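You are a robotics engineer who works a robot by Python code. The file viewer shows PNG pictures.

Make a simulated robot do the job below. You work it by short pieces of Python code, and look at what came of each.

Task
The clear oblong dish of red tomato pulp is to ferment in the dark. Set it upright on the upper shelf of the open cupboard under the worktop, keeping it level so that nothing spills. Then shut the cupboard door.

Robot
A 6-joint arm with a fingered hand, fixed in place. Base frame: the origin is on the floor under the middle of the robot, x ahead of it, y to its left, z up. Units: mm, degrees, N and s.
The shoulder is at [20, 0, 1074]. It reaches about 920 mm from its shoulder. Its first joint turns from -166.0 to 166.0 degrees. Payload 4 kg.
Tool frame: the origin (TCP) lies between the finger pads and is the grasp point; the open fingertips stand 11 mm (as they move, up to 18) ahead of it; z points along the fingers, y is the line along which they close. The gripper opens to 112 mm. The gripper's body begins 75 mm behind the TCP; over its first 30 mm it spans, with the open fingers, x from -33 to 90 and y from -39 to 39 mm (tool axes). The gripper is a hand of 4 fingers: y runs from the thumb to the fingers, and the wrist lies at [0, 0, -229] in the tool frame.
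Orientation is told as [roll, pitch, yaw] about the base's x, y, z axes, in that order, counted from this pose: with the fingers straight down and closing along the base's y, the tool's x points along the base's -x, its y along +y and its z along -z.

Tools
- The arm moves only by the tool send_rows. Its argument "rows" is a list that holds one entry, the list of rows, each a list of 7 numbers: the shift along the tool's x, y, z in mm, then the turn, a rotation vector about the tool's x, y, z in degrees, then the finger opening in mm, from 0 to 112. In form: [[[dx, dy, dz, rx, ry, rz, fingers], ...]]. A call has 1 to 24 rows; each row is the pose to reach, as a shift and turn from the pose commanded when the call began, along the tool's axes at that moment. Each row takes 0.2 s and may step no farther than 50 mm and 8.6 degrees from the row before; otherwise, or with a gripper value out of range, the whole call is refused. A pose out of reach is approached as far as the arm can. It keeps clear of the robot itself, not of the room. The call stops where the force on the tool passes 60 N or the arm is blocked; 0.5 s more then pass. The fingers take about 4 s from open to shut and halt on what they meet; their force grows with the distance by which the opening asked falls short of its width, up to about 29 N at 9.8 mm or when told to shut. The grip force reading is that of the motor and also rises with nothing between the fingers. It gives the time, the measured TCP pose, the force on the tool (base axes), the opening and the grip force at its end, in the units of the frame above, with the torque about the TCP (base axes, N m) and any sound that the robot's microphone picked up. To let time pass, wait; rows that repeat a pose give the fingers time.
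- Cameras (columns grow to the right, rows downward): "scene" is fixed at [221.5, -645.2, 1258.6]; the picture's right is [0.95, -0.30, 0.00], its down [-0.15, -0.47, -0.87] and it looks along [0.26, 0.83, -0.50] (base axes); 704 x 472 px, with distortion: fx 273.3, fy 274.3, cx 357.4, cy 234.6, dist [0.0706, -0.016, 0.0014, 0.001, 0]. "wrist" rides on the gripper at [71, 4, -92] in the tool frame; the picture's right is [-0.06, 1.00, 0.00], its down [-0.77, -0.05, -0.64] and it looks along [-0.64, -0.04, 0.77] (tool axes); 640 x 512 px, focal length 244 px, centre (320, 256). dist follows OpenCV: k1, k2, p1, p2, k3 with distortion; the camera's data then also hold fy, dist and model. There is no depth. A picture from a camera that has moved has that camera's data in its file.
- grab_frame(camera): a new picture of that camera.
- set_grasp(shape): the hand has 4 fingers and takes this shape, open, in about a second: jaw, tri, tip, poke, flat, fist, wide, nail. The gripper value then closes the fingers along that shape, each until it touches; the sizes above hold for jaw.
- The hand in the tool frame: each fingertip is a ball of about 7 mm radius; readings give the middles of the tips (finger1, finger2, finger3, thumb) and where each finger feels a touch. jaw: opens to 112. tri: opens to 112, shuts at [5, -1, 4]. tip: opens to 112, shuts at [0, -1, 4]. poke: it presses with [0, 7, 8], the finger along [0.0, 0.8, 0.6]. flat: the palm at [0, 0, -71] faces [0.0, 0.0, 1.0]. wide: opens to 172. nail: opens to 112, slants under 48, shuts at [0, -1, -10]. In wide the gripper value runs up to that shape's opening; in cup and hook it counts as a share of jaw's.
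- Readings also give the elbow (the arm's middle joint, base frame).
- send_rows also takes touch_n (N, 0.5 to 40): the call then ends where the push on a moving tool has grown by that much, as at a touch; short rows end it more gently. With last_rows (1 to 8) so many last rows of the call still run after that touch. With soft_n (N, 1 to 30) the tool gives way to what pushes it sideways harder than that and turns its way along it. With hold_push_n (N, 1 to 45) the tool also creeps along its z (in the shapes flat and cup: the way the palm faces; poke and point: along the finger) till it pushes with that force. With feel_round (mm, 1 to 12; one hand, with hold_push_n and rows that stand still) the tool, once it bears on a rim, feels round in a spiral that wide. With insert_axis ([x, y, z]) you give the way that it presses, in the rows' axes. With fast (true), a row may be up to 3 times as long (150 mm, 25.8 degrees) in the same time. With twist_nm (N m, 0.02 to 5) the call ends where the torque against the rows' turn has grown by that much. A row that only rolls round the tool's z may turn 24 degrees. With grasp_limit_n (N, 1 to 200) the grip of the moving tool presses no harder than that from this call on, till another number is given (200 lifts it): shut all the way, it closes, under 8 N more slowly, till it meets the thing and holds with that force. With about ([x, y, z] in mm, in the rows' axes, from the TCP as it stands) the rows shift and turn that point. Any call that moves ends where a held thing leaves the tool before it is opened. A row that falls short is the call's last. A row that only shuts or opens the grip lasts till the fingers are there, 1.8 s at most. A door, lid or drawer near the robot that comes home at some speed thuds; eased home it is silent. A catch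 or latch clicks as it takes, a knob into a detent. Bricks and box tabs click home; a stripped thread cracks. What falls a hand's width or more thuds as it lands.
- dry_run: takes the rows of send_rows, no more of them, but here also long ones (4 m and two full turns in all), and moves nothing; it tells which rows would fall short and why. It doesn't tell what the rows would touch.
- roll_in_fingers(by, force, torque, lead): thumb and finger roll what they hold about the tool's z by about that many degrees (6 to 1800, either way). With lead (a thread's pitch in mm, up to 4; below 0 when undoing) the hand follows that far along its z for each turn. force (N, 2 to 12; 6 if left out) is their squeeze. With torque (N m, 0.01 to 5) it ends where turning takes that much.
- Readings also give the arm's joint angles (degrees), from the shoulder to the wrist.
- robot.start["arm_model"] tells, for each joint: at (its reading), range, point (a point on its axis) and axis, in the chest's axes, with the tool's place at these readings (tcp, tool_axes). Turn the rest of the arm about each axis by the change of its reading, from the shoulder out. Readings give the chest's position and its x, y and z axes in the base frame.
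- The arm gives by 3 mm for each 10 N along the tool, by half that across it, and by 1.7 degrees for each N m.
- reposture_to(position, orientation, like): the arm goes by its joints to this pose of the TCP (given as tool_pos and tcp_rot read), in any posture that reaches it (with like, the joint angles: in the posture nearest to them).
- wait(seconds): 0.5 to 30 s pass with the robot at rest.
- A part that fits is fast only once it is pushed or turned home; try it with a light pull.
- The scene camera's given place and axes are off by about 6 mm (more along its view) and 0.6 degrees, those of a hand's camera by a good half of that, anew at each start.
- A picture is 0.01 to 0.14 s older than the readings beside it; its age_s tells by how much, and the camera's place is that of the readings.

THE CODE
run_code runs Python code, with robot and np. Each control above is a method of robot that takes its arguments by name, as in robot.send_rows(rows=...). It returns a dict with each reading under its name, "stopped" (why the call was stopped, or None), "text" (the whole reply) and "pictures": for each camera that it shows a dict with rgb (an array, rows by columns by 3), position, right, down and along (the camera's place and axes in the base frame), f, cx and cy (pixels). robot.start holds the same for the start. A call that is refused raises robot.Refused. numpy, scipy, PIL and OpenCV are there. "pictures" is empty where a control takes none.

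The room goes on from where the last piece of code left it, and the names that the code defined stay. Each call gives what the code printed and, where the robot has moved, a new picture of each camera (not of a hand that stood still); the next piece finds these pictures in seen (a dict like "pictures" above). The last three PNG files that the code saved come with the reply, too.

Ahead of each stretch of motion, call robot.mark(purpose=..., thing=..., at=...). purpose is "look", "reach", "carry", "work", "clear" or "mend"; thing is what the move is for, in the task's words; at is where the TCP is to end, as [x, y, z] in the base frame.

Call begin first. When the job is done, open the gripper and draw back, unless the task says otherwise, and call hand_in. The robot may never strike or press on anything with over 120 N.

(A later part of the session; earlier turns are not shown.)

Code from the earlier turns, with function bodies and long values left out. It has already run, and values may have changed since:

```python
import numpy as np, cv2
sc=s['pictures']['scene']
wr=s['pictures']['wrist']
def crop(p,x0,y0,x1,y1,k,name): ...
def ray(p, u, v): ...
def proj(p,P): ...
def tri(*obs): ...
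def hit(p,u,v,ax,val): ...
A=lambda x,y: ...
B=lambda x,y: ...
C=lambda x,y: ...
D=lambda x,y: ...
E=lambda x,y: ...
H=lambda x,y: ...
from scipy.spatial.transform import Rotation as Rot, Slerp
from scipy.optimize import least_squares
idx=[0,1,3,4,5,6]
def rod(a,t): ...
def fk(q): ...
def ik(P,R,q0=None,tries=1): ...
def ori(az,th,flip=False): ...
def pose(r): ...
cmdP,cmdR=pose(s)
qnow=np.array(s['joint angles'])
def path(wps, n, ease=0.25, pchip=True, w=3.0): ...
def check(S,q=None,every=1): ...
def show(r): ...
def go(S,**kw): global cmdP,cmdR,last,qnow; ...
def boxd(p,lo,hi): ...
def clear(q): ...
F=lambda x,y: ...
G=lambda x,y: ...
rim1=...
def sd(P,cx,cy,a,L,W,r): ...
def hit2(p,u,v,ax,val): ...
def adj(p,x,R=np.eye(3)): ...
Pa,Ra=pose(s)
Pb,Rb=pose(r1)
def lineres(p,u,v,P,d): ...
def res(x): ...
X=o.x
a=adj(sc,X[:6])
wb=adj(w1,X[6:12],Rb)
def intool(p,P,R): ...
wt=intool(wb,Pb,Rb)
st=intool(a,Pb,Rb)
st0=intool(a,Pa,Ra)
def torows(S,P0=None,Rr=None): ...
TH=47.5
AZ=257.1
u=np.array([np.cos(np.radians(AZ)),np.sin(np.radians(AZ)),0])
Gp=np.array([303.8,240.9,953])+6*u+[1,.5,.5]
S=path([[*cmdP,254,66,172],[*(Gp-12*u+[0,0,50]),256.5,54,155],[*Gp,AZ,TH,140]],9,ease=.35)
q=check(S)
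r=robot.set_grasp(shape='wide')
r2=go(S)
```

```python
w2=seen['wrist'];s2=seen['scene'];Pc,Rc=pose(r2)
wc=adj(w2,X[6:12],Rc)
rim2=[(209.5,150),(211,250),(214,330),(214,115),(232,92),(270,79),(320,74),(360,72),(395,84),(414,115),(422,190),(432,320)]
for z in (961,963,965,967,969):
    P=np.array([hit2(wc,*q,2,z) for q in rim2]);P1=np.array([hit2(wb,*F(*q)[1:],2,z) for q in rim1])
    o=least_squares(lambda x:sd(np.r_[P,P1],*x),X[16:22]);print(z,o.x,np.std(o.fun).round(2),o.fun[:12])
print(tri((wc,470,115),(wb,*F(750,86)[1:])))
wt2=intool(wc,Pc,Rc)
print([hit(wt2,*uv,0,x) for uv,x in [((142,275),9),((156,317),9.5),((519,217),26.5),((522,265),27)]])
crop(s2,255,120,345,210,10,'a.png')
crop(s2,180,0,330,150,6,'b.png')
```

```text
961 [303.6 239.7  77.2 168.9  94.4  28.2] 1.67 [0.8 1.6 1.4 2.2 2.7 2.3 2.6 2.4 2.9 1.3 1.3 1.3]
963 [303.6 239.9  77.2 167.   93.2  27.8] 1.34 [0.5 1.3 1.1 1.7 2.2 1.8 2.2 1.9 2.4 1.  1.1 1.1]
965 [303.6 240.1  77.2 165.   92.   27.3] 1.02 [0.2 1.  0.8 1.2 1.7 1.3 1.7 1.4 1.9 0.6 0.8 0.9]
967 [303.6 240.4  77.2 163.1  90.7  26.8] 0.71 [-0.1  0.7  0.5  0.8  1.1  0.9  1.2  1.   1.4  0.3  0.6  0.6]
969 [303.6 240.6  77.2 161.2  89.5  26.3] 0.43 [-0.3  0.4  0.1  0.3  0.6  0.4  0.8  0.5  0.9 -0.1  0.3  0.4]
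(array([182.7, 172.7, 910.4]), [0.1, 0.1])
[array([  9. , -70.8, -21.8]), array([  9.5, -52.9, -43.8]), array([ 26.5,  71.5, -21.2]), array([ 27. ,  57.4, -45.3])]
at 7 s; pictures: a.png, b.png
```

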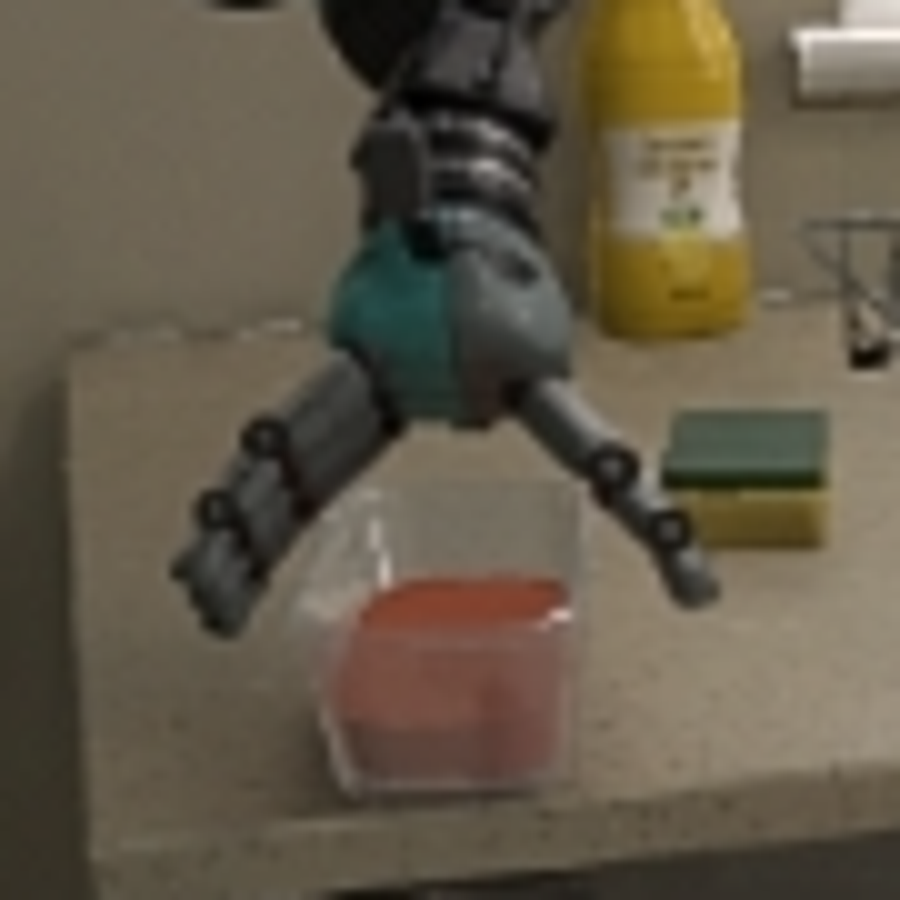

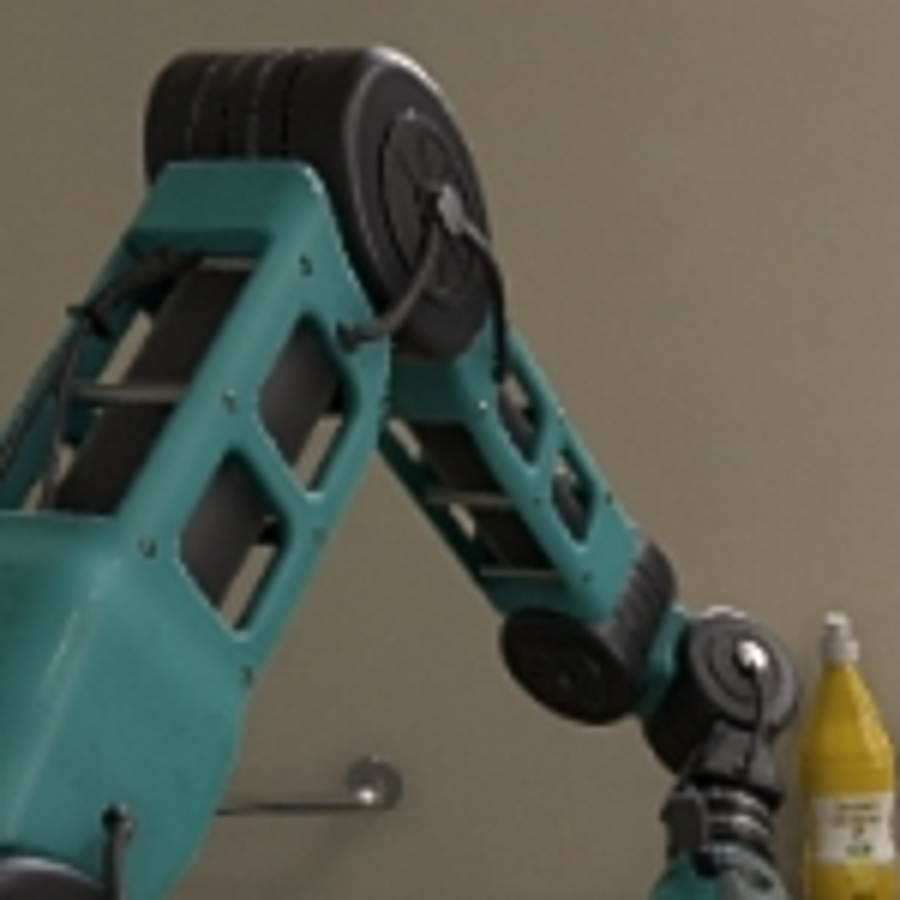

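```python
Gp2=Gp+[-0.5,0,4.5]
robot.mark(purpose="reach",thing="clear oblong dish of tomato pulp",at=[float(v) for v in Gp2])
r3=go(np.array([[*(Gp+Gp2)/2,AZ,TH,133],[*Gp2,AZ,TH,126],[*Gp2,AZ,TH,0],[*Gp2,AZ,TH,0]]),grasp_limit_n=14)
print(r3['text'])
```

```text
{'stopped': None, 't': 10.5, 'tool_pos': [301.5, 234.9, 956.8], 'tcp_rot': [0.5, 42.3, 77.2], 'contact_force': [-0.2, -0.8, -0.3], 'mean force': [0.16, -0.38, -0.2], 'torque': [0.05, 0.08, 0.0], 'opening': 89.9, 'gripper_force': 14.2, 'shape': 'wide', 'fingertips': [[19.3, 47.7, 5.1], [0.5, 43.8, 5.6], [-18.4, 59.7, 4.8], [0.5, -50.2, 3.9]], 'touch': [[19.3, 43.6, 5.2], [0.5, 42.3, -4.2], [-22.7, 45.4, -36.4], [-0.2, -46.4, -16.9]], 'joint angles': [-57.0, 44.5, 0.0, 98.4, 47.1, 72.2, -150.9], 'elbow': [181.1, 250.1, 1323.6], "joints allow a turn about the tool's z of": [320.0, -20.0]}
t: 10.5
tool_pos: [301.5, 234.9, 956.8]
tcp_rot: [0.5, 42.3, 77.2]
contact_force: [-0.2, -0.8, -0.3]
mean force: [0.16, -0.38, -0.2]
torque: [0.05, 0.08, 0.0]
opening: 89.9
gripper_force: 14.2
shape: wide
fingertips: [[19.3, 47.7, 5.1], [0.5, 43.8, 5.6], [-18.4, 59.7, 4.8], [0.5, -50.2, 3.9]]
touch: [[19.3, 43.6, 5.2], [0.5, 42.3, -4.2], [-22.7, 45.4, -36.4], [-0.2, -46.4, -16.9]]
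joint angles: [-57.0, 44.5, 0.0, 98.4, 47.1, 72.2, -150.9]
elbow: [181.1, 250.1, 1323.6]
joints allow a turn about the tool's z of: [320.0, -20.0]
chest position: [0.4, 0.7, 1073.7]
chest axes: [[1.0, 0.0, 0.0], [0.0, 1.0, 0.0], [0.0, 0.0, 1.0]]
at 11 s; pictures: scene, wrist
```

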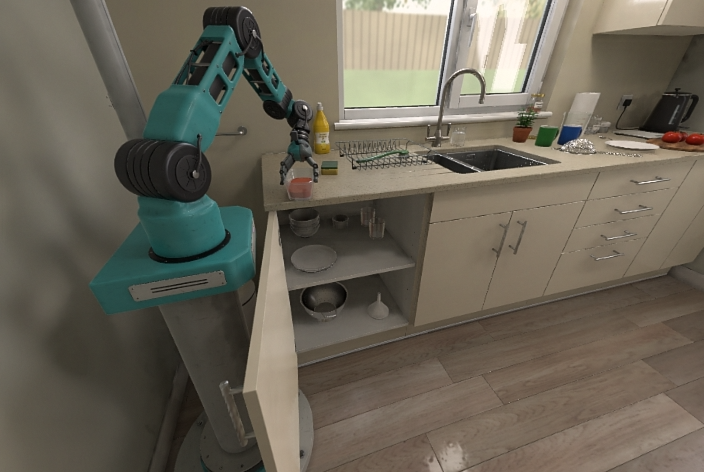

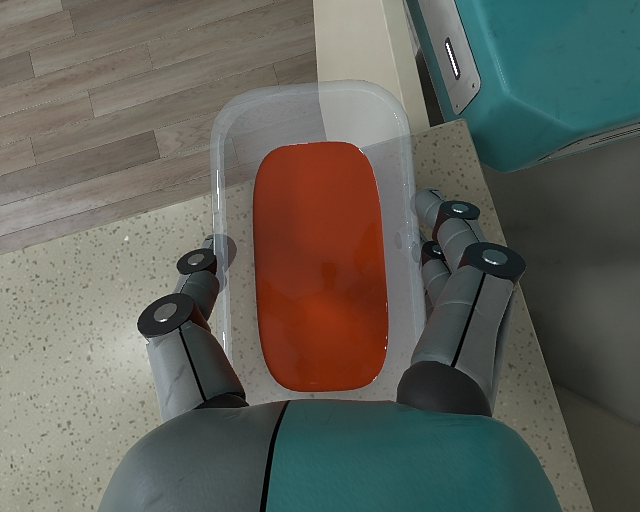

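```python
w3=seen['wrist'];s3=seen['scene']
robot.mark(purpose="carry",thing="clear oblong dish of tomato pulp",at=[555,335,575])
S=path([[*Gp2,AZ,TH,0],[*(Gp2+[0,-2,25]),AZ,TH,0]],5,ease=.5)
r4=go(S)
w4=robot.grab_frame(camera='wrist')['pictures']['wrist']
s4=robot.grab_frame(camera='scene')['pictures']['scene']
crop(s4,255,110,345,210,9,'a.png')
```

```text
{'stopped': None, 't': 12.0, 'tool_pos': [302.1, 232.6, 981.9], 'tcp_rot': [0.4, 42.4, 77.0], 'contact_force': [-0.5, -0.3, -3.0], 'torque': [0.01, -0.02, 0.01], 'opening': 89.6, 'gripper_force': 13.9, 'shape': 'wide', 'fingertips': [[19.3, 47.7, 5.1], [0.5, 43.8, 5.6], [-18.9, 62.2, 4.8], [0.1, -50.5, 2.6]], 'touch': [[18.6, 44.4, 5.2], [1.5, 42.5, -4.3], [-21.1, 44.7, -35.0], [0.1, -46.4, -16.1]], 'joint angles': [-57.7, 43.0, 0.0, 97.0, 54.7, 74.4, -158.3], 'elbow': [175.1, 247.1, 1331.0], "joints allow a turn about the tool's z of": [330.0, -10.0]}
at 12 s; pictures: scene, wrist, a.png
```

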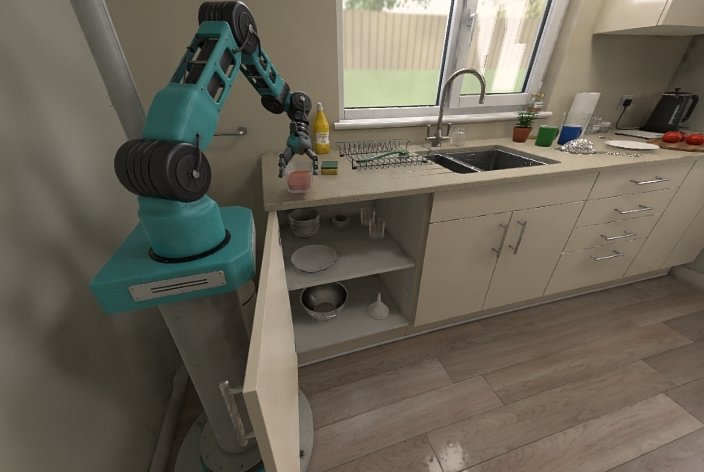

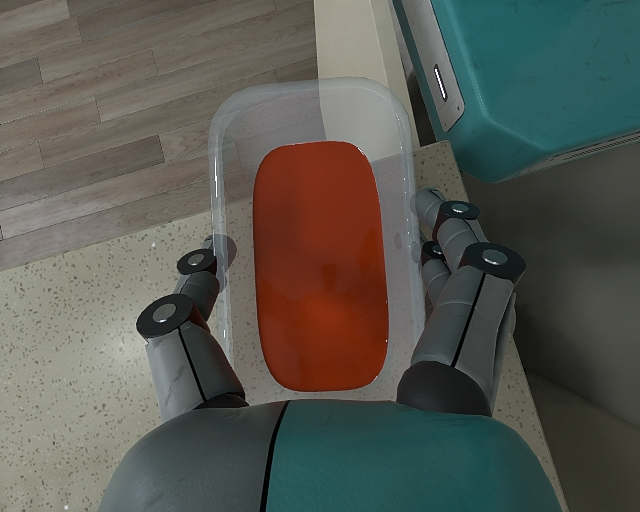

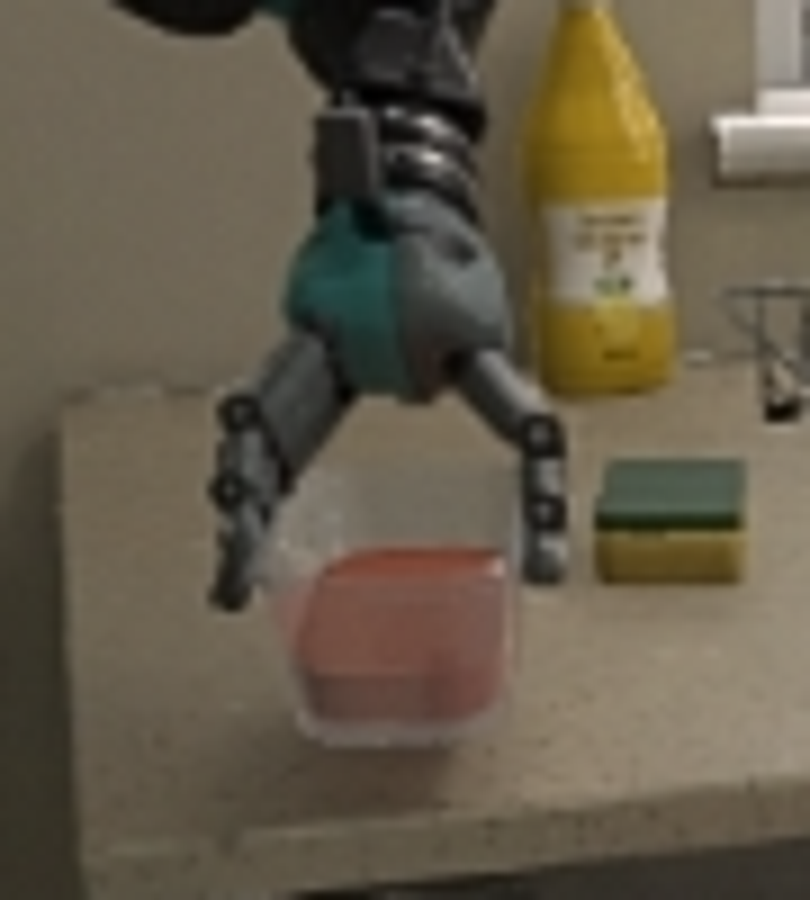

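```python
def res2(x):
    wc=adj(w2,x[6:12],Rc)
    r=list(res(x))+list(sd(np.array([hit2(wc,*q,2,x[22]) for q in rim2]),*x[16:22])/.5)+[(x[22]-969.5)/1.]
    return np.array(r)
o=least_squares(res2,X);X2=o.x
print(X2[:6],X2[6:12],'\ncorner',X2[12:16],'\ndish',X2[16:23],'\nshelf',X2[23:26],'floor',X2[26:29],np.abs(o.fun).max())
a=adj(sc,X2[:6]);w0=adj(wr,X2[6:12],Ra);zs=X2[25]
print('plate',[hit(a,*A(*q)[1:],2,zs+20) for q in [(243,520),(428,505),(335,458),(335,565)]],[hit(w0,*C(*q)[1:],2,zs+20) for q in [(410,300),(500,433),(550,432),(600,420)]])
print('glass',hit(a,*A(587,428)[1:],2,zs))
q2=np.array(r2['joint angles']);pts=fk(q2)[2];n=np.array([np.sin(np.radians(-q2[0])),-np.cos(np.radians(-q2[0])),0])
for h in (0,40,50,60,70): print(h,(proj(a,pts[3]+h*n)-[180,0])*6)
f=(pts[4]-pts[3]);f/=np.linalg.norm(f);m=np.cross(n,f);mid=pts[4]-45*f
for h in (30,40): print([(proj(a,mid+i*h*n+j*h*m)-[180,0])*6 for i in (1,-1) for j in (1,-1)])
def clear(q):
    p,r,pts=fk(q);t=np.linspace(0,1,30)[:,None];o=[]
    for a,b in ((pts[1],pts[3]),(pts[3],pts[4]),(pts[4],pts[5])):
        L=a+(b-a)*t;o.append(min(boxd(L,[182,171,884],[2000,800,910]).min(),boxd(L,[200,205,860],[2000,800,910]).min()))
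    L=pts[1]+(pts[3]-pts[1])*t;o.append(boxd(L,[165,-200,200],[215,200,882]).min())
    return np.array(o)
for y in (325,340):
 for x in (535,550,565):
    for az in (88,92,96):
        q,e=ik(np.array([x,y,zs+47]),ori(az,TH),q0=[-10,99,0,46,-42,20,31]);print(x,y,az,q[idx],round(e,1),clear(q),fk(q)[2][3])
```

```text
[ 0.8  4.4 -7.  -0.6  0.1  0.1] [ 1.8  1.4  0.1 -0.1  1.   0.4] 
corner [179.9 170.8 908.8  -0.4] 
dish [303.1 239.3  76.9 161.4  90.   26.4 968.9] 
shelf [761.8 231.5 523.7] floor [760.9 222.6 162.1] 2.7184781496226353
plate [array([237.5, 395.7, 543.7]), array([439.2, 362.4, 543.7]), array([355.4, 492.6, 543.7]), array([320.9, 285.1, 543.7])] [array([361.9, 274.7, 543.7]), array([437.1, 357.1, 543.7]), array([438.8, 389.2, 543.7]), array([434.1, 418.4, 543.7])]
glass [684.7 499.6 523.7]
0 [320.9 211. ]
40 [408.1 210.5]
50 [430.1 210.3]
60 [452.4 210.1]
70 [474.7 209.9]
[array([614.4, 505.7]), array([586.6, 608. ]), array([510.2, 502.5]), array([481.4, 603.1])]
[array([636.6, 489.4]), array([599.7, 626.1]), array([497.8, 485.5]), array([459.2, 619.3])]
535 325 88 [-13.   98.9  55.3 -41.4   9.4  28.2] 0.0 [108.6  69.9 108.1 136. ] [388.8  85.5 976.9]
535 325 92 [-12.5 100.6  50.1 -43.4  14.7  27.6] 0.0 [105.   73.9 112.  128.7] [386.4  81.9 965.5]
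535 325 96 [-12.1 102.9  43.6 -45.7  20.3  27.9] 0.0 [101.2  78.2 116.4 118.9] [382.4  78.3 950.5]
550 325 88 [-12.5 101.   48.7 -42.2  13.1  31. ] 0.0 [103.8  73.6 111.2 127.2] [385.7  81.9 963.2]
550 325 92 [-12.  103.4  41.9 -44.7  18.8  31.2] 0.0 [100.5  78.8 116.2 116.8] [381.5  77.7 947.5]
550 325 96 [-11.5 107.4  31.5 -48.4  25.9  33.6] 0.0 [ 99.1  86.5 120.6  99.2] [372.7  72.6 922.1]
565 325 88 [-12.1 103.9  40.1 -43.4  17.5  34.6] 0.0 [ 99.4  78.8 115.6 114.5] [380.4  77.7 944.2]
565 325 92 [-11.5 108.4  28.6 -47.3  25.   37.3] 0.0 [ 99.5  88.1 121.   94.8] [370.1  71.7 915.8]
565 325 96 [-11.1 112.2  18.7 -51.   30.8  39.9] 6.3 [103.7  96.3 120.8  77.5] [359.6  67.3 892.6]
535 340 88 [-14.6  99.4  53.4 -41.    9.5  30.2] 0.0 [ 98.6  57.8 101.5 133.3] [385.4  95.5 973.3]
535 340 92 [-14.1 101.3  47.9 -43.1  14.9  29.7] 0.0 [ 94.5  62.4 105.3 125.4] [382.8  91.4 961. ]
535 340 96 [-13.6 103.9  40.7 -45.7  20.7  30.2] 0.0 [ 90.5  67.8 108.9 114.1] [378.2  87.3 944.3]
550 340 88 [-14.1 101.7  46.4 -41.9  13.4  33.1] 0.0 [ 93.2  62.2 104.5 123.7] [382.   91.4 958.5]
550 340 92 [-13.6 104.4  39.  -44.6  19.4  33.6] 0.0 [ 89.9  68.5 108.9 111.8] [377.2  86.6 941. ]
550 340 96 [-12.9 109.9  24.8 -49.3  27.8  37.8] 0.0 [ 91.5  80.5 114.9  87.1] [363.9  79.5 906.1]
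565 340 88 [-13.6 105.   37.  -43.2  18.1  37. ] 0.0 [ 88.8  68.7 108.4 109.3] [375.8  86.5 937.3]
565 340 92 [-12.8 112.6  17.9 -49.   28.5  43.3] 0.2 [ 94.1  86.4 116.5  74.5] [356.   76.9 889.7]
565 340 96 [-12.7 112.1  18.4 -50.1  30.1  40.8] 8.8 [ 94.5  85.7 113.3  77.1] [357.8  76.5 892.9]
at 12 s; pictures: none, as the robot has not moved
```

```python
S=path([[*cmdP,AZ,TH,0],[325,130,985,238,TH,0],[365,35,958,205,TH,0],[405,0,870,172,TH,0],[455,20,760,138,TH,0],[505,95,675,108,TH,0]],24,ease=.2,w=4)
_=check(S)
def dishpts(x):
    a_=np.radians(x[3]);u=np.array([np.cos(a_),np.sin(a_),0]);v=np.array([-u[1],u[0],0])
    return np.array([x[:3]+(i*81-6)*u+j*45*v+[0,0,k] for i in(-1,0,1) for j in(-1,0,1) for k in(-47,13)])
print([round(boxd(dishpts(x),[180,170,884],[2000,800,910]).min()) for x in S])
print(robot.dry_run(rows=[torows(S)])['text'])
```

```text
[303.9 227.6 983.3 256.3  47.5] [ -57.    42.5   97.7   54.5   74.1 -157.9] 0.0 [0 0] el [ 178.  244. 1335.] j5 [ 272.  388. 1187.] w [ 341.  378. 1152.]
[306.7 211.  984.  253.8  47.5] [ -54.6   41.2  100.1   51.6   73.6 -154.9] 0.0 [16.8  2.5] el [ 185.  232. 1341.] j5 [ 283.  370. 1190.] w [ 350.  359. 1153.]
[311.3 186.4 984.6 249.7  47.5] [ -50.8   39.6  102.8   48.3   72.9 -151.2] 0.0 [25.1  4.1] el [ 195.  215. 1349.] j5 [ 300.  344. 1194.] w [ 365.  331. 1153.]
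[317.6 157.7 984.9 244.3  47.5] [ -45.9   38.4  105.    45.4   72.6 -147.9] 0.0 [29.3  5.4] el [ 209.  195. 1355.] j5 [ 322.  312. 1197.] w [ 385.  297. 1154.]
[325.1 129.6 985.  237.9  47.5] [ -40.5   37.8  106.1   43.3   72.8 -145.1] 0.0 [29.1  6.4] el [ 224.  174. 1358.] j5 [ 347.  279. 1199.] w [ 407.  261. 1154.]
[333.6 102.9 982.9 230.8  47.5] [ -34.7   37.9  106.    41.3   73.5 -142.2] 0.0 [28.1  7.1] el [ 241.  153. 1357.] j5 [ 374.  245. 1199.] w [ 431.  223. 1152.]
[343.1  77.4 977.4 222.9  47.5] [ -28.6   38.7  105.2   38.8   74.4 -138.4] 0.0 [27.8  7.8] el [ 259.  131. 1354.] j5 [ 402.  208. 1195.] w [ 456.  183. 1146.]
[353.1  54.9 969.5 214.8  47.5] [ -22.6   40.1  103.5   35.4   75.7 -133.6] 0.0 [25.8  8.1] el [ 278.  108. 1347.] j5 [ 428.  170. 1189.] w [ 480.  143. 1138.]
[362.9  37.8 960.1 206.7  47.5] [ -17.1   41.7  101.4   30.7   77.3 -127.2] 0.0 [21.9  8.1] el [ 294.   85. 1339.] j5 [ 451.  133. 1182.] w [ 501.  107. 1129.]
[372.4  25.4 947.4 198.8  47.5] [ -12.    43.7   99.2   23.5   78.5 -118.1] 0.0 [20.1  7.9] el [ 309.   62. 1329.] j5 [ 470.   96. 1173.] w [ 519.   75. 1116.]
[381.8  14.1 927.5 190.8  47.5] [  -6.8   46.4   97.2   13.8   78.5 -106.5] 0.0 [24.8  8. ] el [ 325.   37. 1315.] j5 [ 487.   56. 1157.] w [ 534.   43. 1096.]
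[391.3   5.3 903.5 182.8  47.5] [ -1.8  49.7  94.9   3.3  77.9 -93.9] 0.0 [27.3  8. ] el [ 341.   11. 1296.] j5 [ 501.   16. 1135.] w [ 546.   13. 1072.]
[401.1   0.4 878.9 175.   47.5] [  2.5  53.5  92.2  -7.3  76.7 -81. ] 0.0 [26.9  7.9] el [ 354.  -14. 1275.] j5 [ 511.  -21. 1111.] w [ 555.  -13. 1048.]
[411.4   0.5 855.7 167.3  47.5] [  6.1  57.3  89.2 -17.6  75.1 -68. ] 0.0 [25.4  7.7] el [ 365.  -36. 1252.] j5 [ 519.  -53. 1086.] w [ 562.  -34. 1024.]
[422.1   3.1 831.2 159.7  47.5] [  9.   61.4  86.1 -26.5  72.7 -56.1] 0.0 [26.9  7.6] el [ 375.  -55. 1227.] j5 [ 525.  -79. 1058.] w [ 567.  -50. 1000.]
[433.1   7.7 806.1 152.2  47.5] [ 11.2  65.5  83.  -33.7  69.7 -45.7] 0.0 [27.8  7.5] el [ 382.  -71. 1201.] j5 [ 528. -100. 1030.] w [570. -64. 975.]
[444.3  13.6 781.6 144.9  47.5] [ 12.9  69.3  80.  -39.   66.  -36.8] 0.0 [27.6  7.4] el [ 388.  -83. 1176.] j5 [ 530. -116. 1002.] w [571. -75. 950.]
[455.6  20.4 758.8 137.6  47.5] [ 14.2  72.8  77.6 -42.7  61.9 -29.3] 0.0 [26.3  7.3] el [ 391.  -93. 1153.] j5 [ 530. -128.  977.] w [570. -84. 927.]
[467.   30.9 737.6 130.5  47.5] [ 14.8  75.7  75.8 -45.1  57.  -22.8] 0.0 [26.3  7.1] el [ 393.  -98. 1133.] j5 [ 528. -133.  954.] w [567. -87. 906.]
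[478.4  46.6 717.4 123.5  47.5] [ 14.5  78.2  74.8 -46.4  51.4 -17. ] 0.0 [28.  7.] el [ 396.  -97. 1116.] j5 [ 526. -131.  934.] w [564. -82. 886.]
[489.   64.4 699.8 117.2  47.5] [ 13.8  80.3  74.4 -46.9  45.7 -12.2] 0.0 [27.2  6.3] el [ 398.  -92. 1103.] j5 [ 524. -123.  916.] w [560. -73. 868.]
[497.6  80.4 686.2 112.2  47.5] [ 12.8  81.7  74.2 -47.   40.8  -8.5] 0.0 [22.6  5. ] el [ 401.  -86. 1092.] j5 [ 523. -113.  903.] w [556. -63. 855.]
[503.1  91.2 677.8 109.1  47.5] [ 12.   82.7  74.2 -46.9  37.6  -6.1] 0.0 [14.8  3.2] el [ 402.  -80. 1086.] j5 [ 522. -106.  895.] w [554. -55. 846.]
[505.   95.  675.  108.   47.5] [ 11.7  83.   74.2 -46.9  36.5  -5.3] 0.0 [5.1 1.1] el [ 402.  -79. 1084.] j5 [ 521. -103.  892.] w [553. -52. 844.]
[26, 27, 28, 28, 28, 26, 20, 31, 53, 74, 95, 116, 118, 110, 106, 109, 118, 130, 144, 158, 172, 185, 193, 196]
every row is in reach
fingertips at the last pose, as now bent (base frame): [[545.0, 126.0, 684.0], [545.0, 111.0, 671.0], [567.0, 103.0, 658.0], [456.0, 81.0, 673.0]]
at 12 s; pictures: scene, wrist
```

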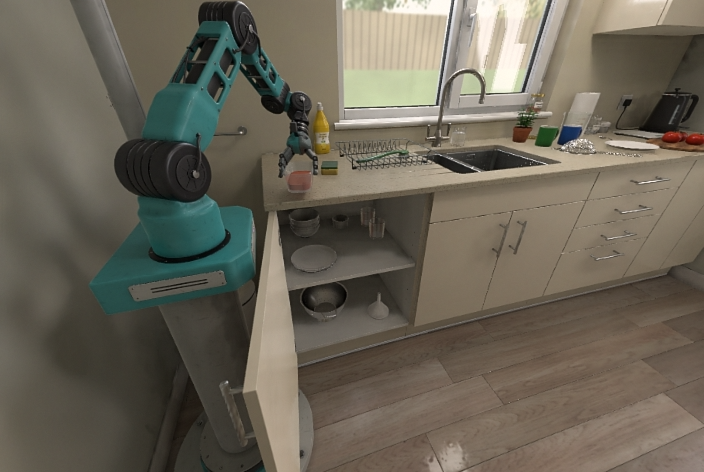

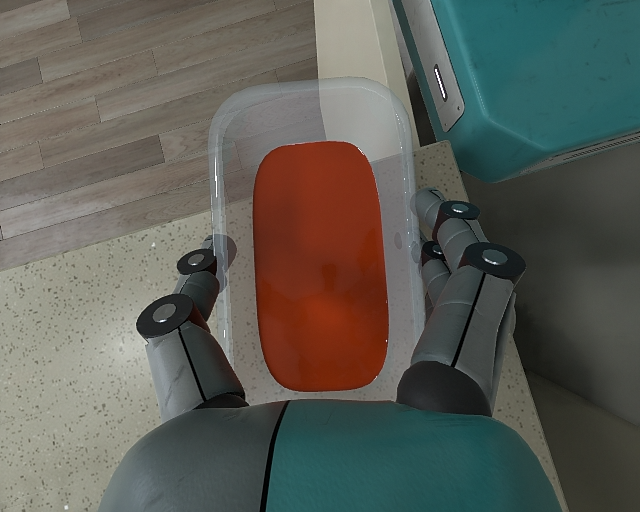

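```python
robot.mark(purpose="carry",thing="clear oblong dish of tomato pulp",at=[540,332,572])
r5=go(S)
```

```text
{'stopped': None, 't': 17.3, 'tool_pos': [504.8, 94.3, 674.4], 'tcp_rot': [0.2, 42.4, -71.6], 'contact_force': [0.1, 0.4, -3.3], 'torque': [0.01, 0.03, -0.02], 'opening': 90.0, 'gripper_force': 13.8, 'shape': 'wide', 'fingertips': [[19.3, 47.7, 5.1], [0.5, 43.8, 5.6], [-19.2, 62.5, 3.1], [0.1, -50.5, 2.6]], 'touch': [[18.5, 44.4, 5.2], [1.3, 42.9, -4.6], [-21.2, 44.8, -33.4], [0.2, -46.7, -16.5]], 'joint angles': [11.7, 82.9, 0.0, 74.4, -46.6, 36.2, -5.7], 'elbow': [401.2, -78.8, 1082.5], "joints allow a turn about the tool's z of": [170.0, -160.0]}
at 17 s; pictures: scene, wrist
```

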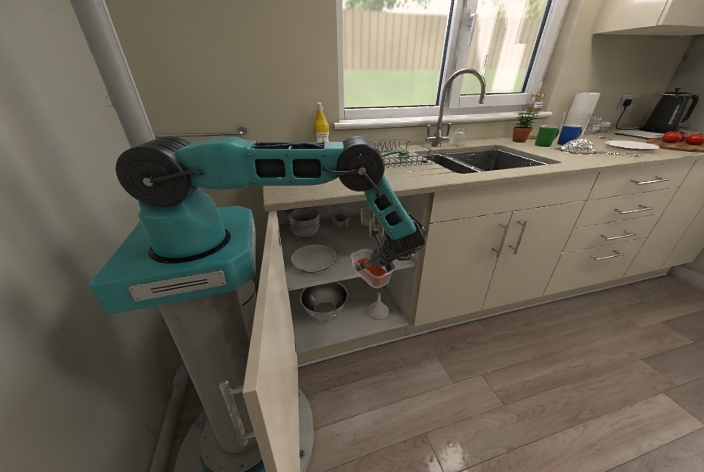

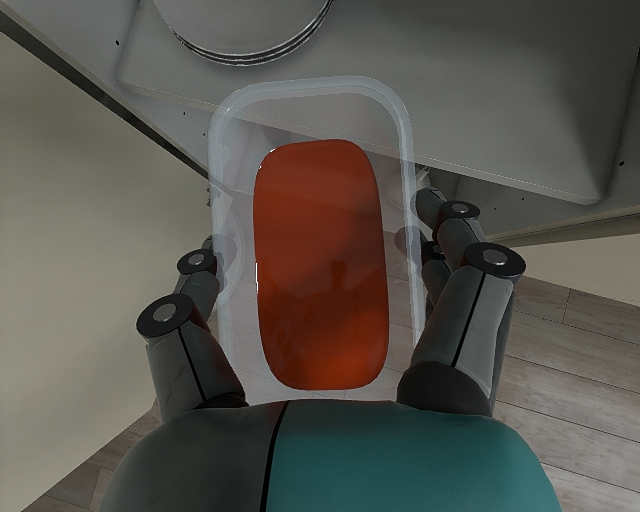

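```python
w5=seen['wrist'];s5=seen['scene'];P5,R5=pose(r5)
def enh(p,g=1.8): return np.clip(p['rgb'].astype(float)*g,0,255).astype(np.uint8)
crop(enh(w5),80,0,360,200,4,'a.png');crop(enh(w5),440,100,640,280,5,'b.png');crop(enh(s5,1.5),270,190,440,330,6,'c.png')
for XX in (X,X2):
    w=adj(w5,XX[6:12],R5);a=adj(sc,XX[:6]);w0=adj(wr,XX[6:12],Ra)
    print(tri((w,600,199),(w0,*C(188,868)[1:]),(a,*A(738,535)[1:])))
    for z in (515,525,535): print(z,hit(w,118,81,2,z),hit(w,600,199,2,z),hit(a,*A(738,535)[1:],2,z),hit(w0,*C(188,868)[1:],2,z))
    print([proj(a,P5+R5@np.array(f)) for f in r5['fingertips']])
```

```text
(array([769.6, 233.7, 521.3]), [2.7, 1.7, 1.6])
515 [201.4 240.5 515. ] [778. 240. 515.] [772.5 239.4 515. ] [773.5 234.7 515. ]
525 [212.6 235.  525. ] [768.4 234.5 525. ] [765.  227.4 525. ] [767.3 230.1 525. ]
535 [223.8 229.6 535. ] [758.9 229.1 535. ] [757.5 215.4 535. ] [761.1 225.5 535. ]
[array([378. , 254.6]), array([379.4, 259.7]), array([386.1, 262.6]), array([358.9, 268.7])]
(array([760.9, 229.5, 528.3]), [4.4, 2.3, 2.3])
515 [198.6 245.1 515. ] [779.1 240.5 515. ] [768.7 242.  515. ] [766.4 234.4 515. ]
525 [209.9 239.5 525. ] [769.5 235.  525. ] [761.3 230.  525. ] [760.4 229.8 525. ]
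535 [221.3 233.8 535. ] [759.9 229.5 535. ] [753.9 218.  535. ] [754.3 225.2 535. ]
[array([378.9, 255. ]), array([380.3, 260.1]), array([387., 263.]), array([359.7, 269.3])]
at 17 s; pictures: a.png, b.png, c.png
```

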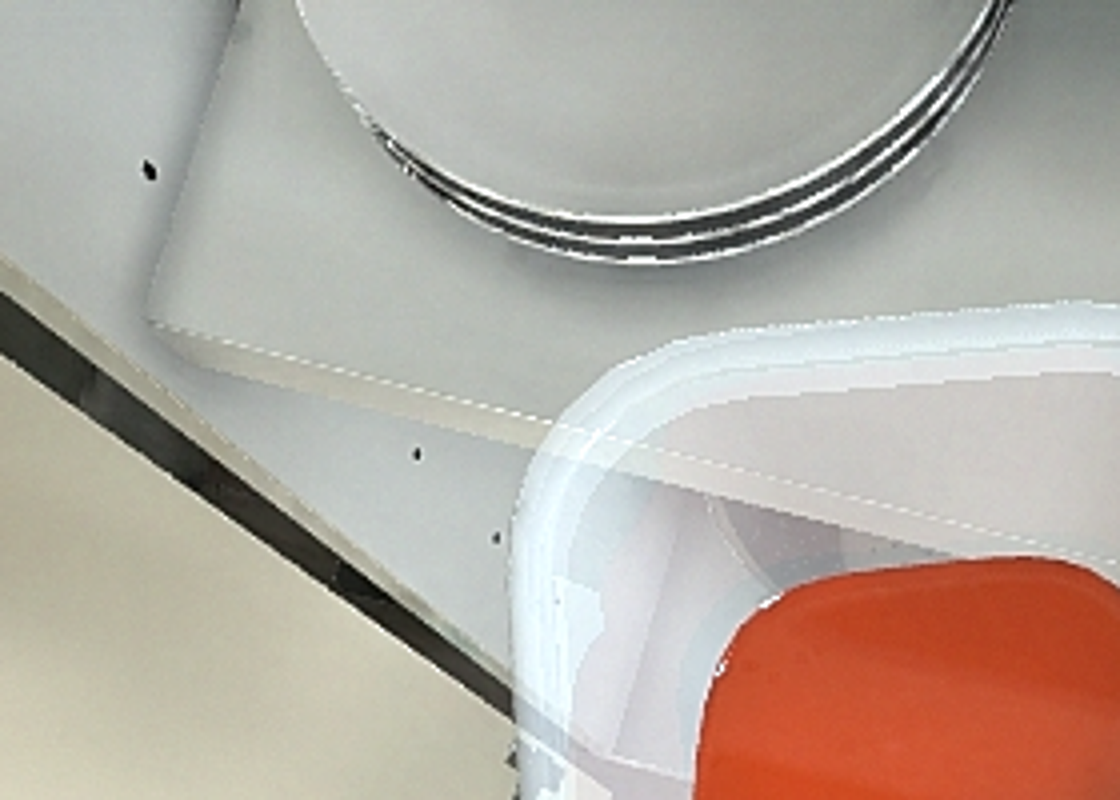

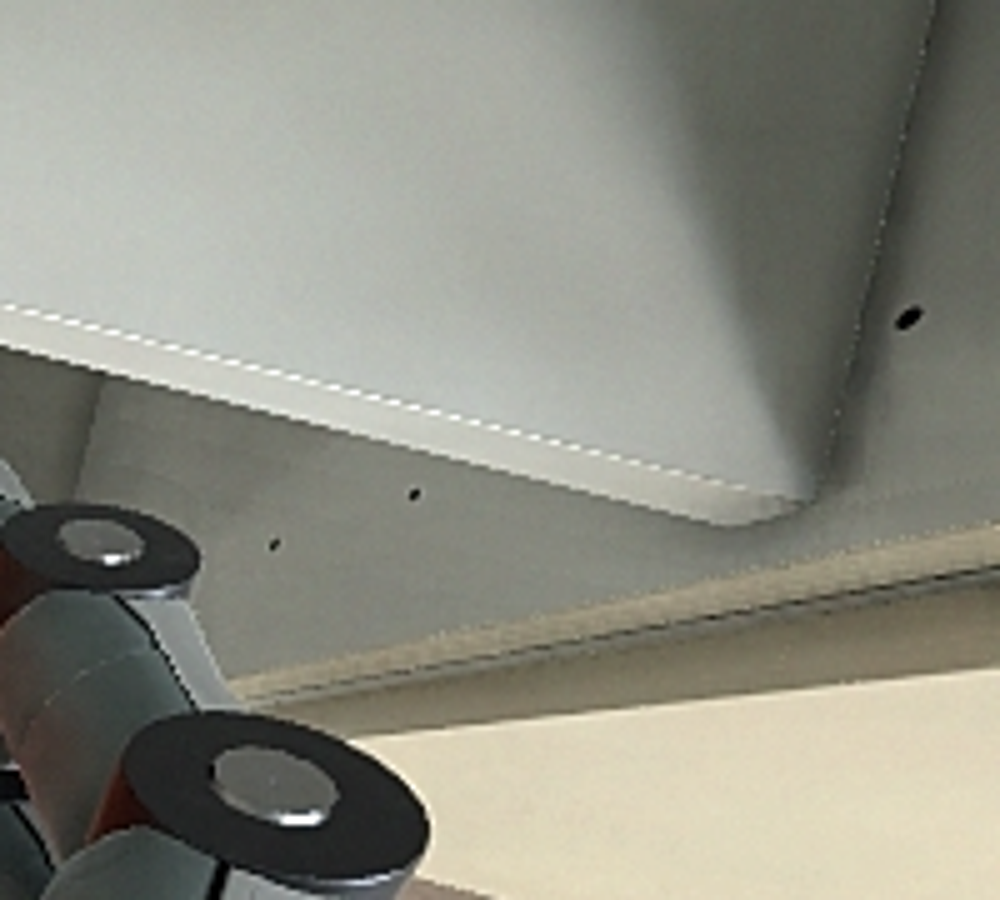

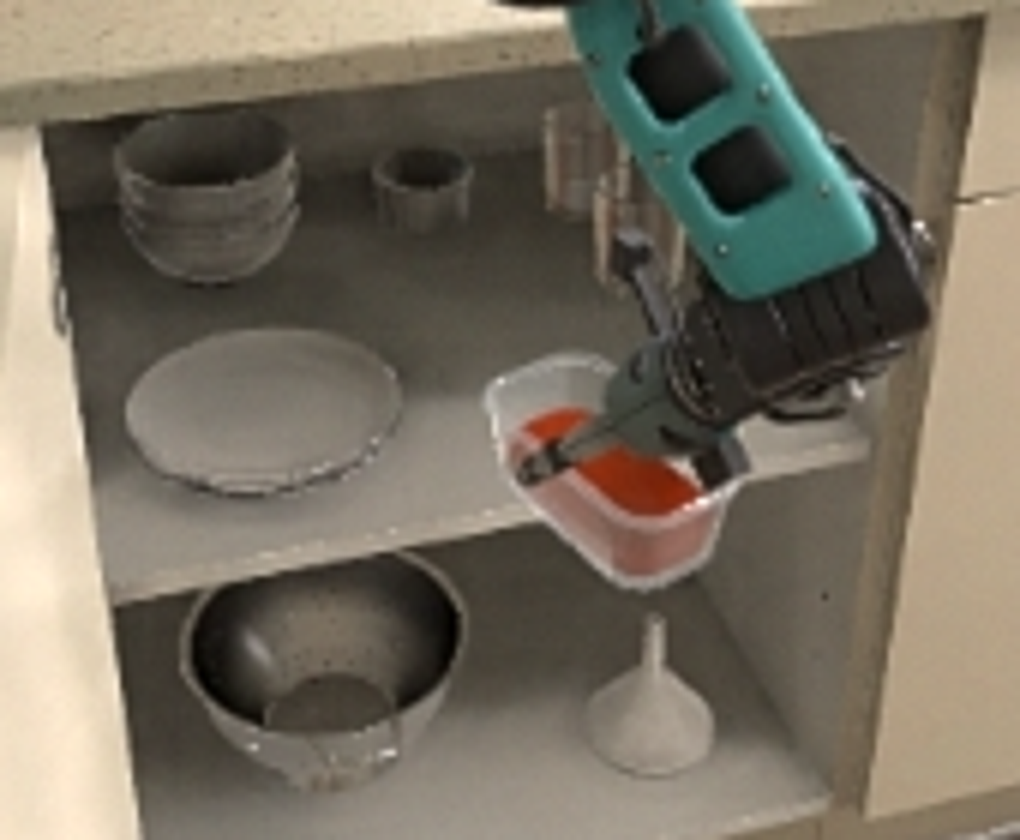

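```python
S=path([[*cmdP,108,TH,0],[530,200,618,96,TH,0],[541,290,596,92,TH,0],[543,334,583,91,TH,0]],14,ease=.35)
q=qnow
for x in list(S)+[np.array([543,334,z,91,TH,0]) for z in (570,560)]:
    q,e=ik(x[:3],ori(x[3],x[4]),q0=q);print(x[:4],q[idx],round(e,1),clear(q),round(boxd(dishpts(x),[200,235,500],[800,800,521]).min()))
print(robot.dry_run(rows=[torows(np.r_[S,[[543,334,560,91,TH,0]]])])['text'])
```

```text
[506.   98.1 672.7 107.5] [ 11.4  83.2  74.  -46.9  35.9  -4.8] 0.0 [259.4 267.2 224.4 195. ] 117
[508.8 107.1 666.1 106.1] [ 10.6  84.1  73.6 -46.8  34.1  -3.5] 0.0 [257.  259.6 218.  192.9] 107
[512.9 121.5 656.4 104. ] [  9.2  85.3  72.9 -46.7  31.4  -1.3] 0.0 [252.7 247.3 208.  189. ] 93
[517.8 140.1 645.1 101.6] [  7.4  86.7  71.9 -46.5  28.2   1.5] 0.0 [247.  231.4 195.4 183.9] 78
[522.7 161.2 634.   99.2] [  5.2  88.3  70.6 -46.2  25.    4.5] 0.0 [240.1 213.  181.6 178.6] 66
[527.1 183.2 624.2  97.2] [  2.9  89.7  69.  -45.9  22.2   7.7] 0.0 [229.2 193.7 167.9 173.3] 56
[531.  205.9 616.1  95.6] [  0.4  91.   67.2 -45.6  19.8  10.9] 0.0 [210.3 173.8 154.9 168.3] 48
[534.6 229.9 609.7  94.3] [ -2.2  92.3  65.1 -45.2  17.9  14.3] 0.0 [191.1 152.3 142.2 163.7] 42
[537.8 254.7 604.2  93.2] [ -4.9  93.5  62.6 -44.7  16.3  17.8] 0.0 [171.6 130.  129.9 158.9] 36
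[540.2 279.4 598.7  92.3] [ -7.6  94.9  59.6 -44.2  15.2  21.4] 0.0 [152.  108.4 117.9 153.2] 31
[541.7 301.5 592.8  91.7] [ -9.9  96.4  56.3 -43.7  14.6  24.6] 0.0 [133.6  89.8 108.2 146.8] 25
[542.5 318.9 587.6  91.3] [-11.8  97.9  53.2 -43.3  14.4  27.3] 0.0 [118.5  75.9 101.3 140.4] 20
[542.9 330.2 584.2  91.1] [-12.9  98.9  50.9 -43.1  14.5  29.1] 0.0 [108.5  67.5  98.  135.7] 16
[543. 334. 583.  91.] [-13.3  99.3  50.  -43.   14.6  29.7] 0.0 [105.1  64.7  97.2 134. ] 15
[543. 334. 570.  91.] [-13.3 102.   46.  -43.3  15.6  30.7] 0.0 [ 96.7  68.5 109.6 122.7] 2
[543. 334. 560.  91.] [-13.3 104.2  42.5 -43.5  16.5  31.6] 0.0 [ 91.8  72.  118.7 112.8] 0
every row is in reach
fingertips at the last pose, as now bent (base frame): [[590.0, 352.0, 569.0], [586.0, 337.0, 556.0], [606.0, 323.0, 544.0], [492.0, 334.0, 558.0]]
at 17 s; pictures: scene, wrist
```

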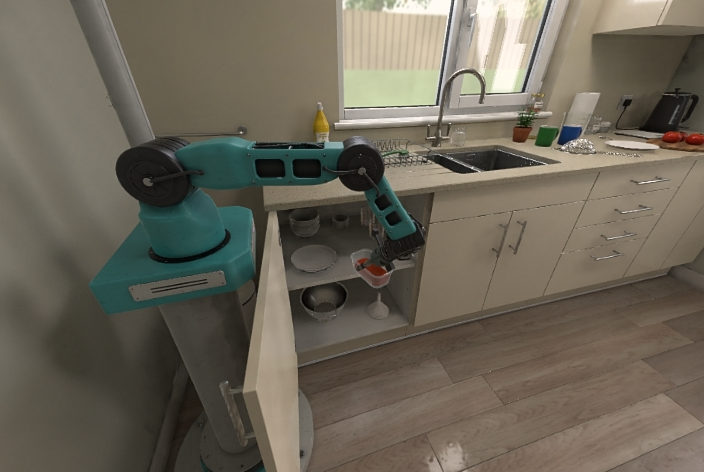

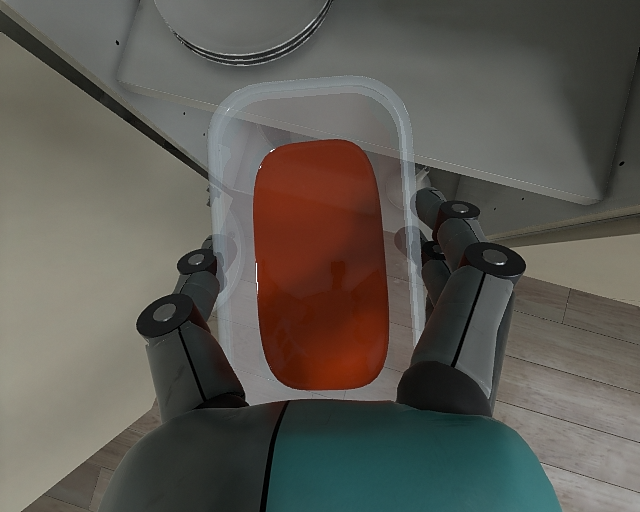

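```python
robot.mark(purpose="carry",thing="clear oblong dish of tomato pulp",at=[543,334,569])
r6=go(S)
```

```text
{'stopped': None, 't': 20.5, 'tool_pos': [541.3, 333.7, 583.0], 'tcp_rot': [0.1, 42.6, -89.1], 'contact_force': [-0.7, 0.6, -3.4], 'torque': [0.03, -0.02, 0.03], 'opening': 90.1, 'gripper_force': 13.8, 'shape': 'wide', 'fingertips': [[19.1, 48.5, 5.1], [0.3, 45.0, 4.8], [-18.9, 62.2, 3.9], [-0.3, -49.6, 4.5]], 'touch': [[18.5, 44.4, 4.5], [1.2, 44.4, -4.7], [-21.2, 45.3, -35.2], [0.1, -44.9, -16.7]], 'joint angles': [-13.4, 99.2, 0.0, 50.3, -42.9, 14.3, 29.7], 'elbow': [384.2, 87.8, 971.7], "joints allow a turn about the tool's z of": [140.0, -200.0]}
at 20 s; pictures: scene, wrist
```

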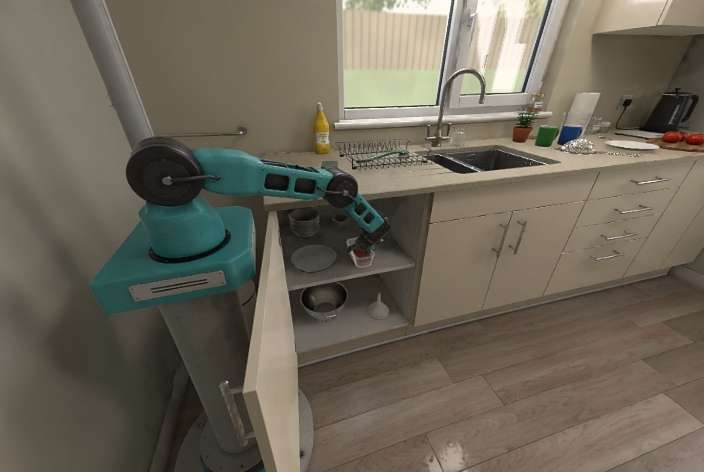

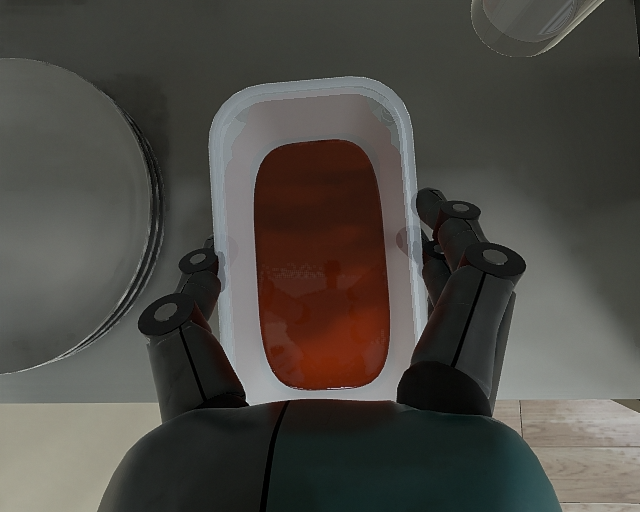

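```python
w6=seen['wrist'];P6,R6=pose(r6);w=adj(w6,X[6:12],R6)
for z in (515,520,525,530): print(z,hit(w,20,403,2,z),hit(w,600,399.5,2,z))
robot.mark(purpose="carry",thing="clear oblong dish of tomato pulp",at=[543,334,569])
S=np.array([[543,334,z,91,TH,0] for z in np.arange(581,559,-2.)])
r7=go(S,touch_n=2.5)
```

```text
515 [301.7 231.7 515. ] [733.6 229.8 515. ]
520 [308.3 234.3 520. ] [728.6 232.5 520. ]
525 [315.  236.9 525. ] [723.6 235.1 525. ]
530 [321.6 239.5 530. ] [718.5 237.8 530. ]
{'stopped': "stopped in row 6: the force on the tool changed by as much as was asked; the commanded pose now lies on the row's line, as far along as the tool got", 't': 22.1, 'tool_pos': [542.3, 333.0, 576.2], 'tcp_rot': [0.2, 42.4, -89.0], 'contact_force': [0.4, -0.9, -2.6], 'torque': [-0.06, -0.08, 0.0], 'opening': 90.1, 'gripper_force': 13.5, 'shape': 'wide', 'fingertips': [[19.1, 48.5, 5.1], [0.3, 45.0, 4.8], [-18.9, 62.2, 3.9], [-0.3, -49.6, 4.5]], 'touch': [[19.1, 44.9, 5.0], [1.3, 43.7, -4.4], [-23.1, 44.9, -38.3], [0.2, -44.7, -15.7]], 'joint angles': [-13.4, 100.7, 0.0, 48.3, -42.9, 14.7, 30.0], 'elbow': [384.2, 84.5, 966.3], "joints allow a turn about the tool's z of": [140.0, -200.0], 'stopped in row 6': "the force on the tool changed by as much as was asked; the commanded pose now lies on the row's line, as far along as the tool got"}
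at 22 s; pictures: scene, wrist
```

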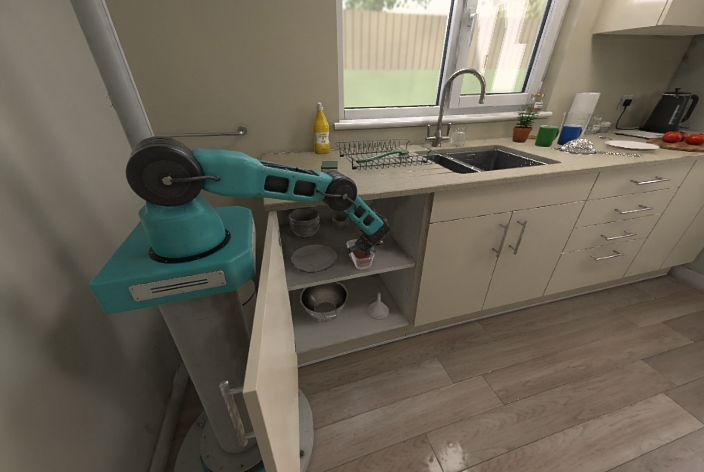

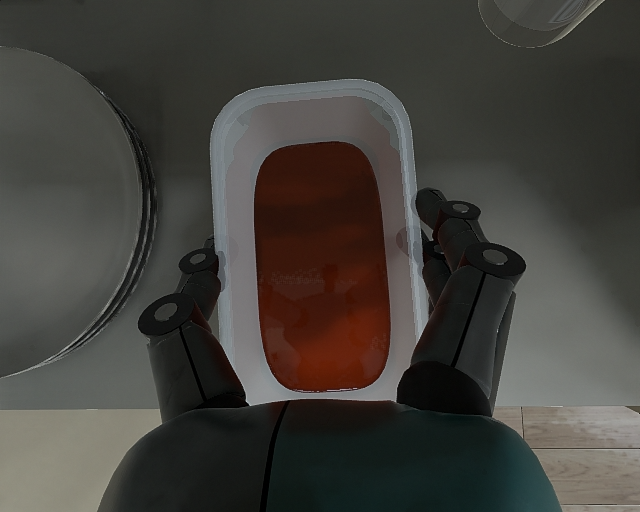

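```python
cmdR=ori(91,TH);cmdP=np.array([543,334,576.2])
robot.mark(purpose="carry",thing="clear oblong dish of tomato pulp",at=[543,334,574.7])
r8=go(np.array([[543,334,574.7,91,TH,0]]))
```

```text
{'stopped': None, 't': 22.6, 'tool_pos': [542.2, 334.4, 574.2], 'tcp_rot': [0.2, 42.5, -88.9], 'contact_force': [0.3, 1.3, 1.5], 'torque': [-0.11, -0.15, 0.0], 'opening': 90.1, 'gripper_force': 13.8, 'shape': 'wide', 'fingertips': [[19.1, 48.5, 5.1], [0.3, 45.0, 4.8], [-18.9, 62.2, 3.9], [-0.3, -49.6, 4.5]], 'touch': [[19.2, 44.3, 4.7], [1.1, 44.0, -4.3], [-23.4, 45.8, -37.4], [-0.8, -45.2, -15.9]], 'joint angles': [-13.4, 100.8, 0.0, 48.2, -42.9, 14.7, 29.9], 'elbow': [384.0, 84.8, 967.3], "joints allow a turn about the tool's z of": [140.0, -200.0]}
at 23 s; pictures: scene, wrist
```

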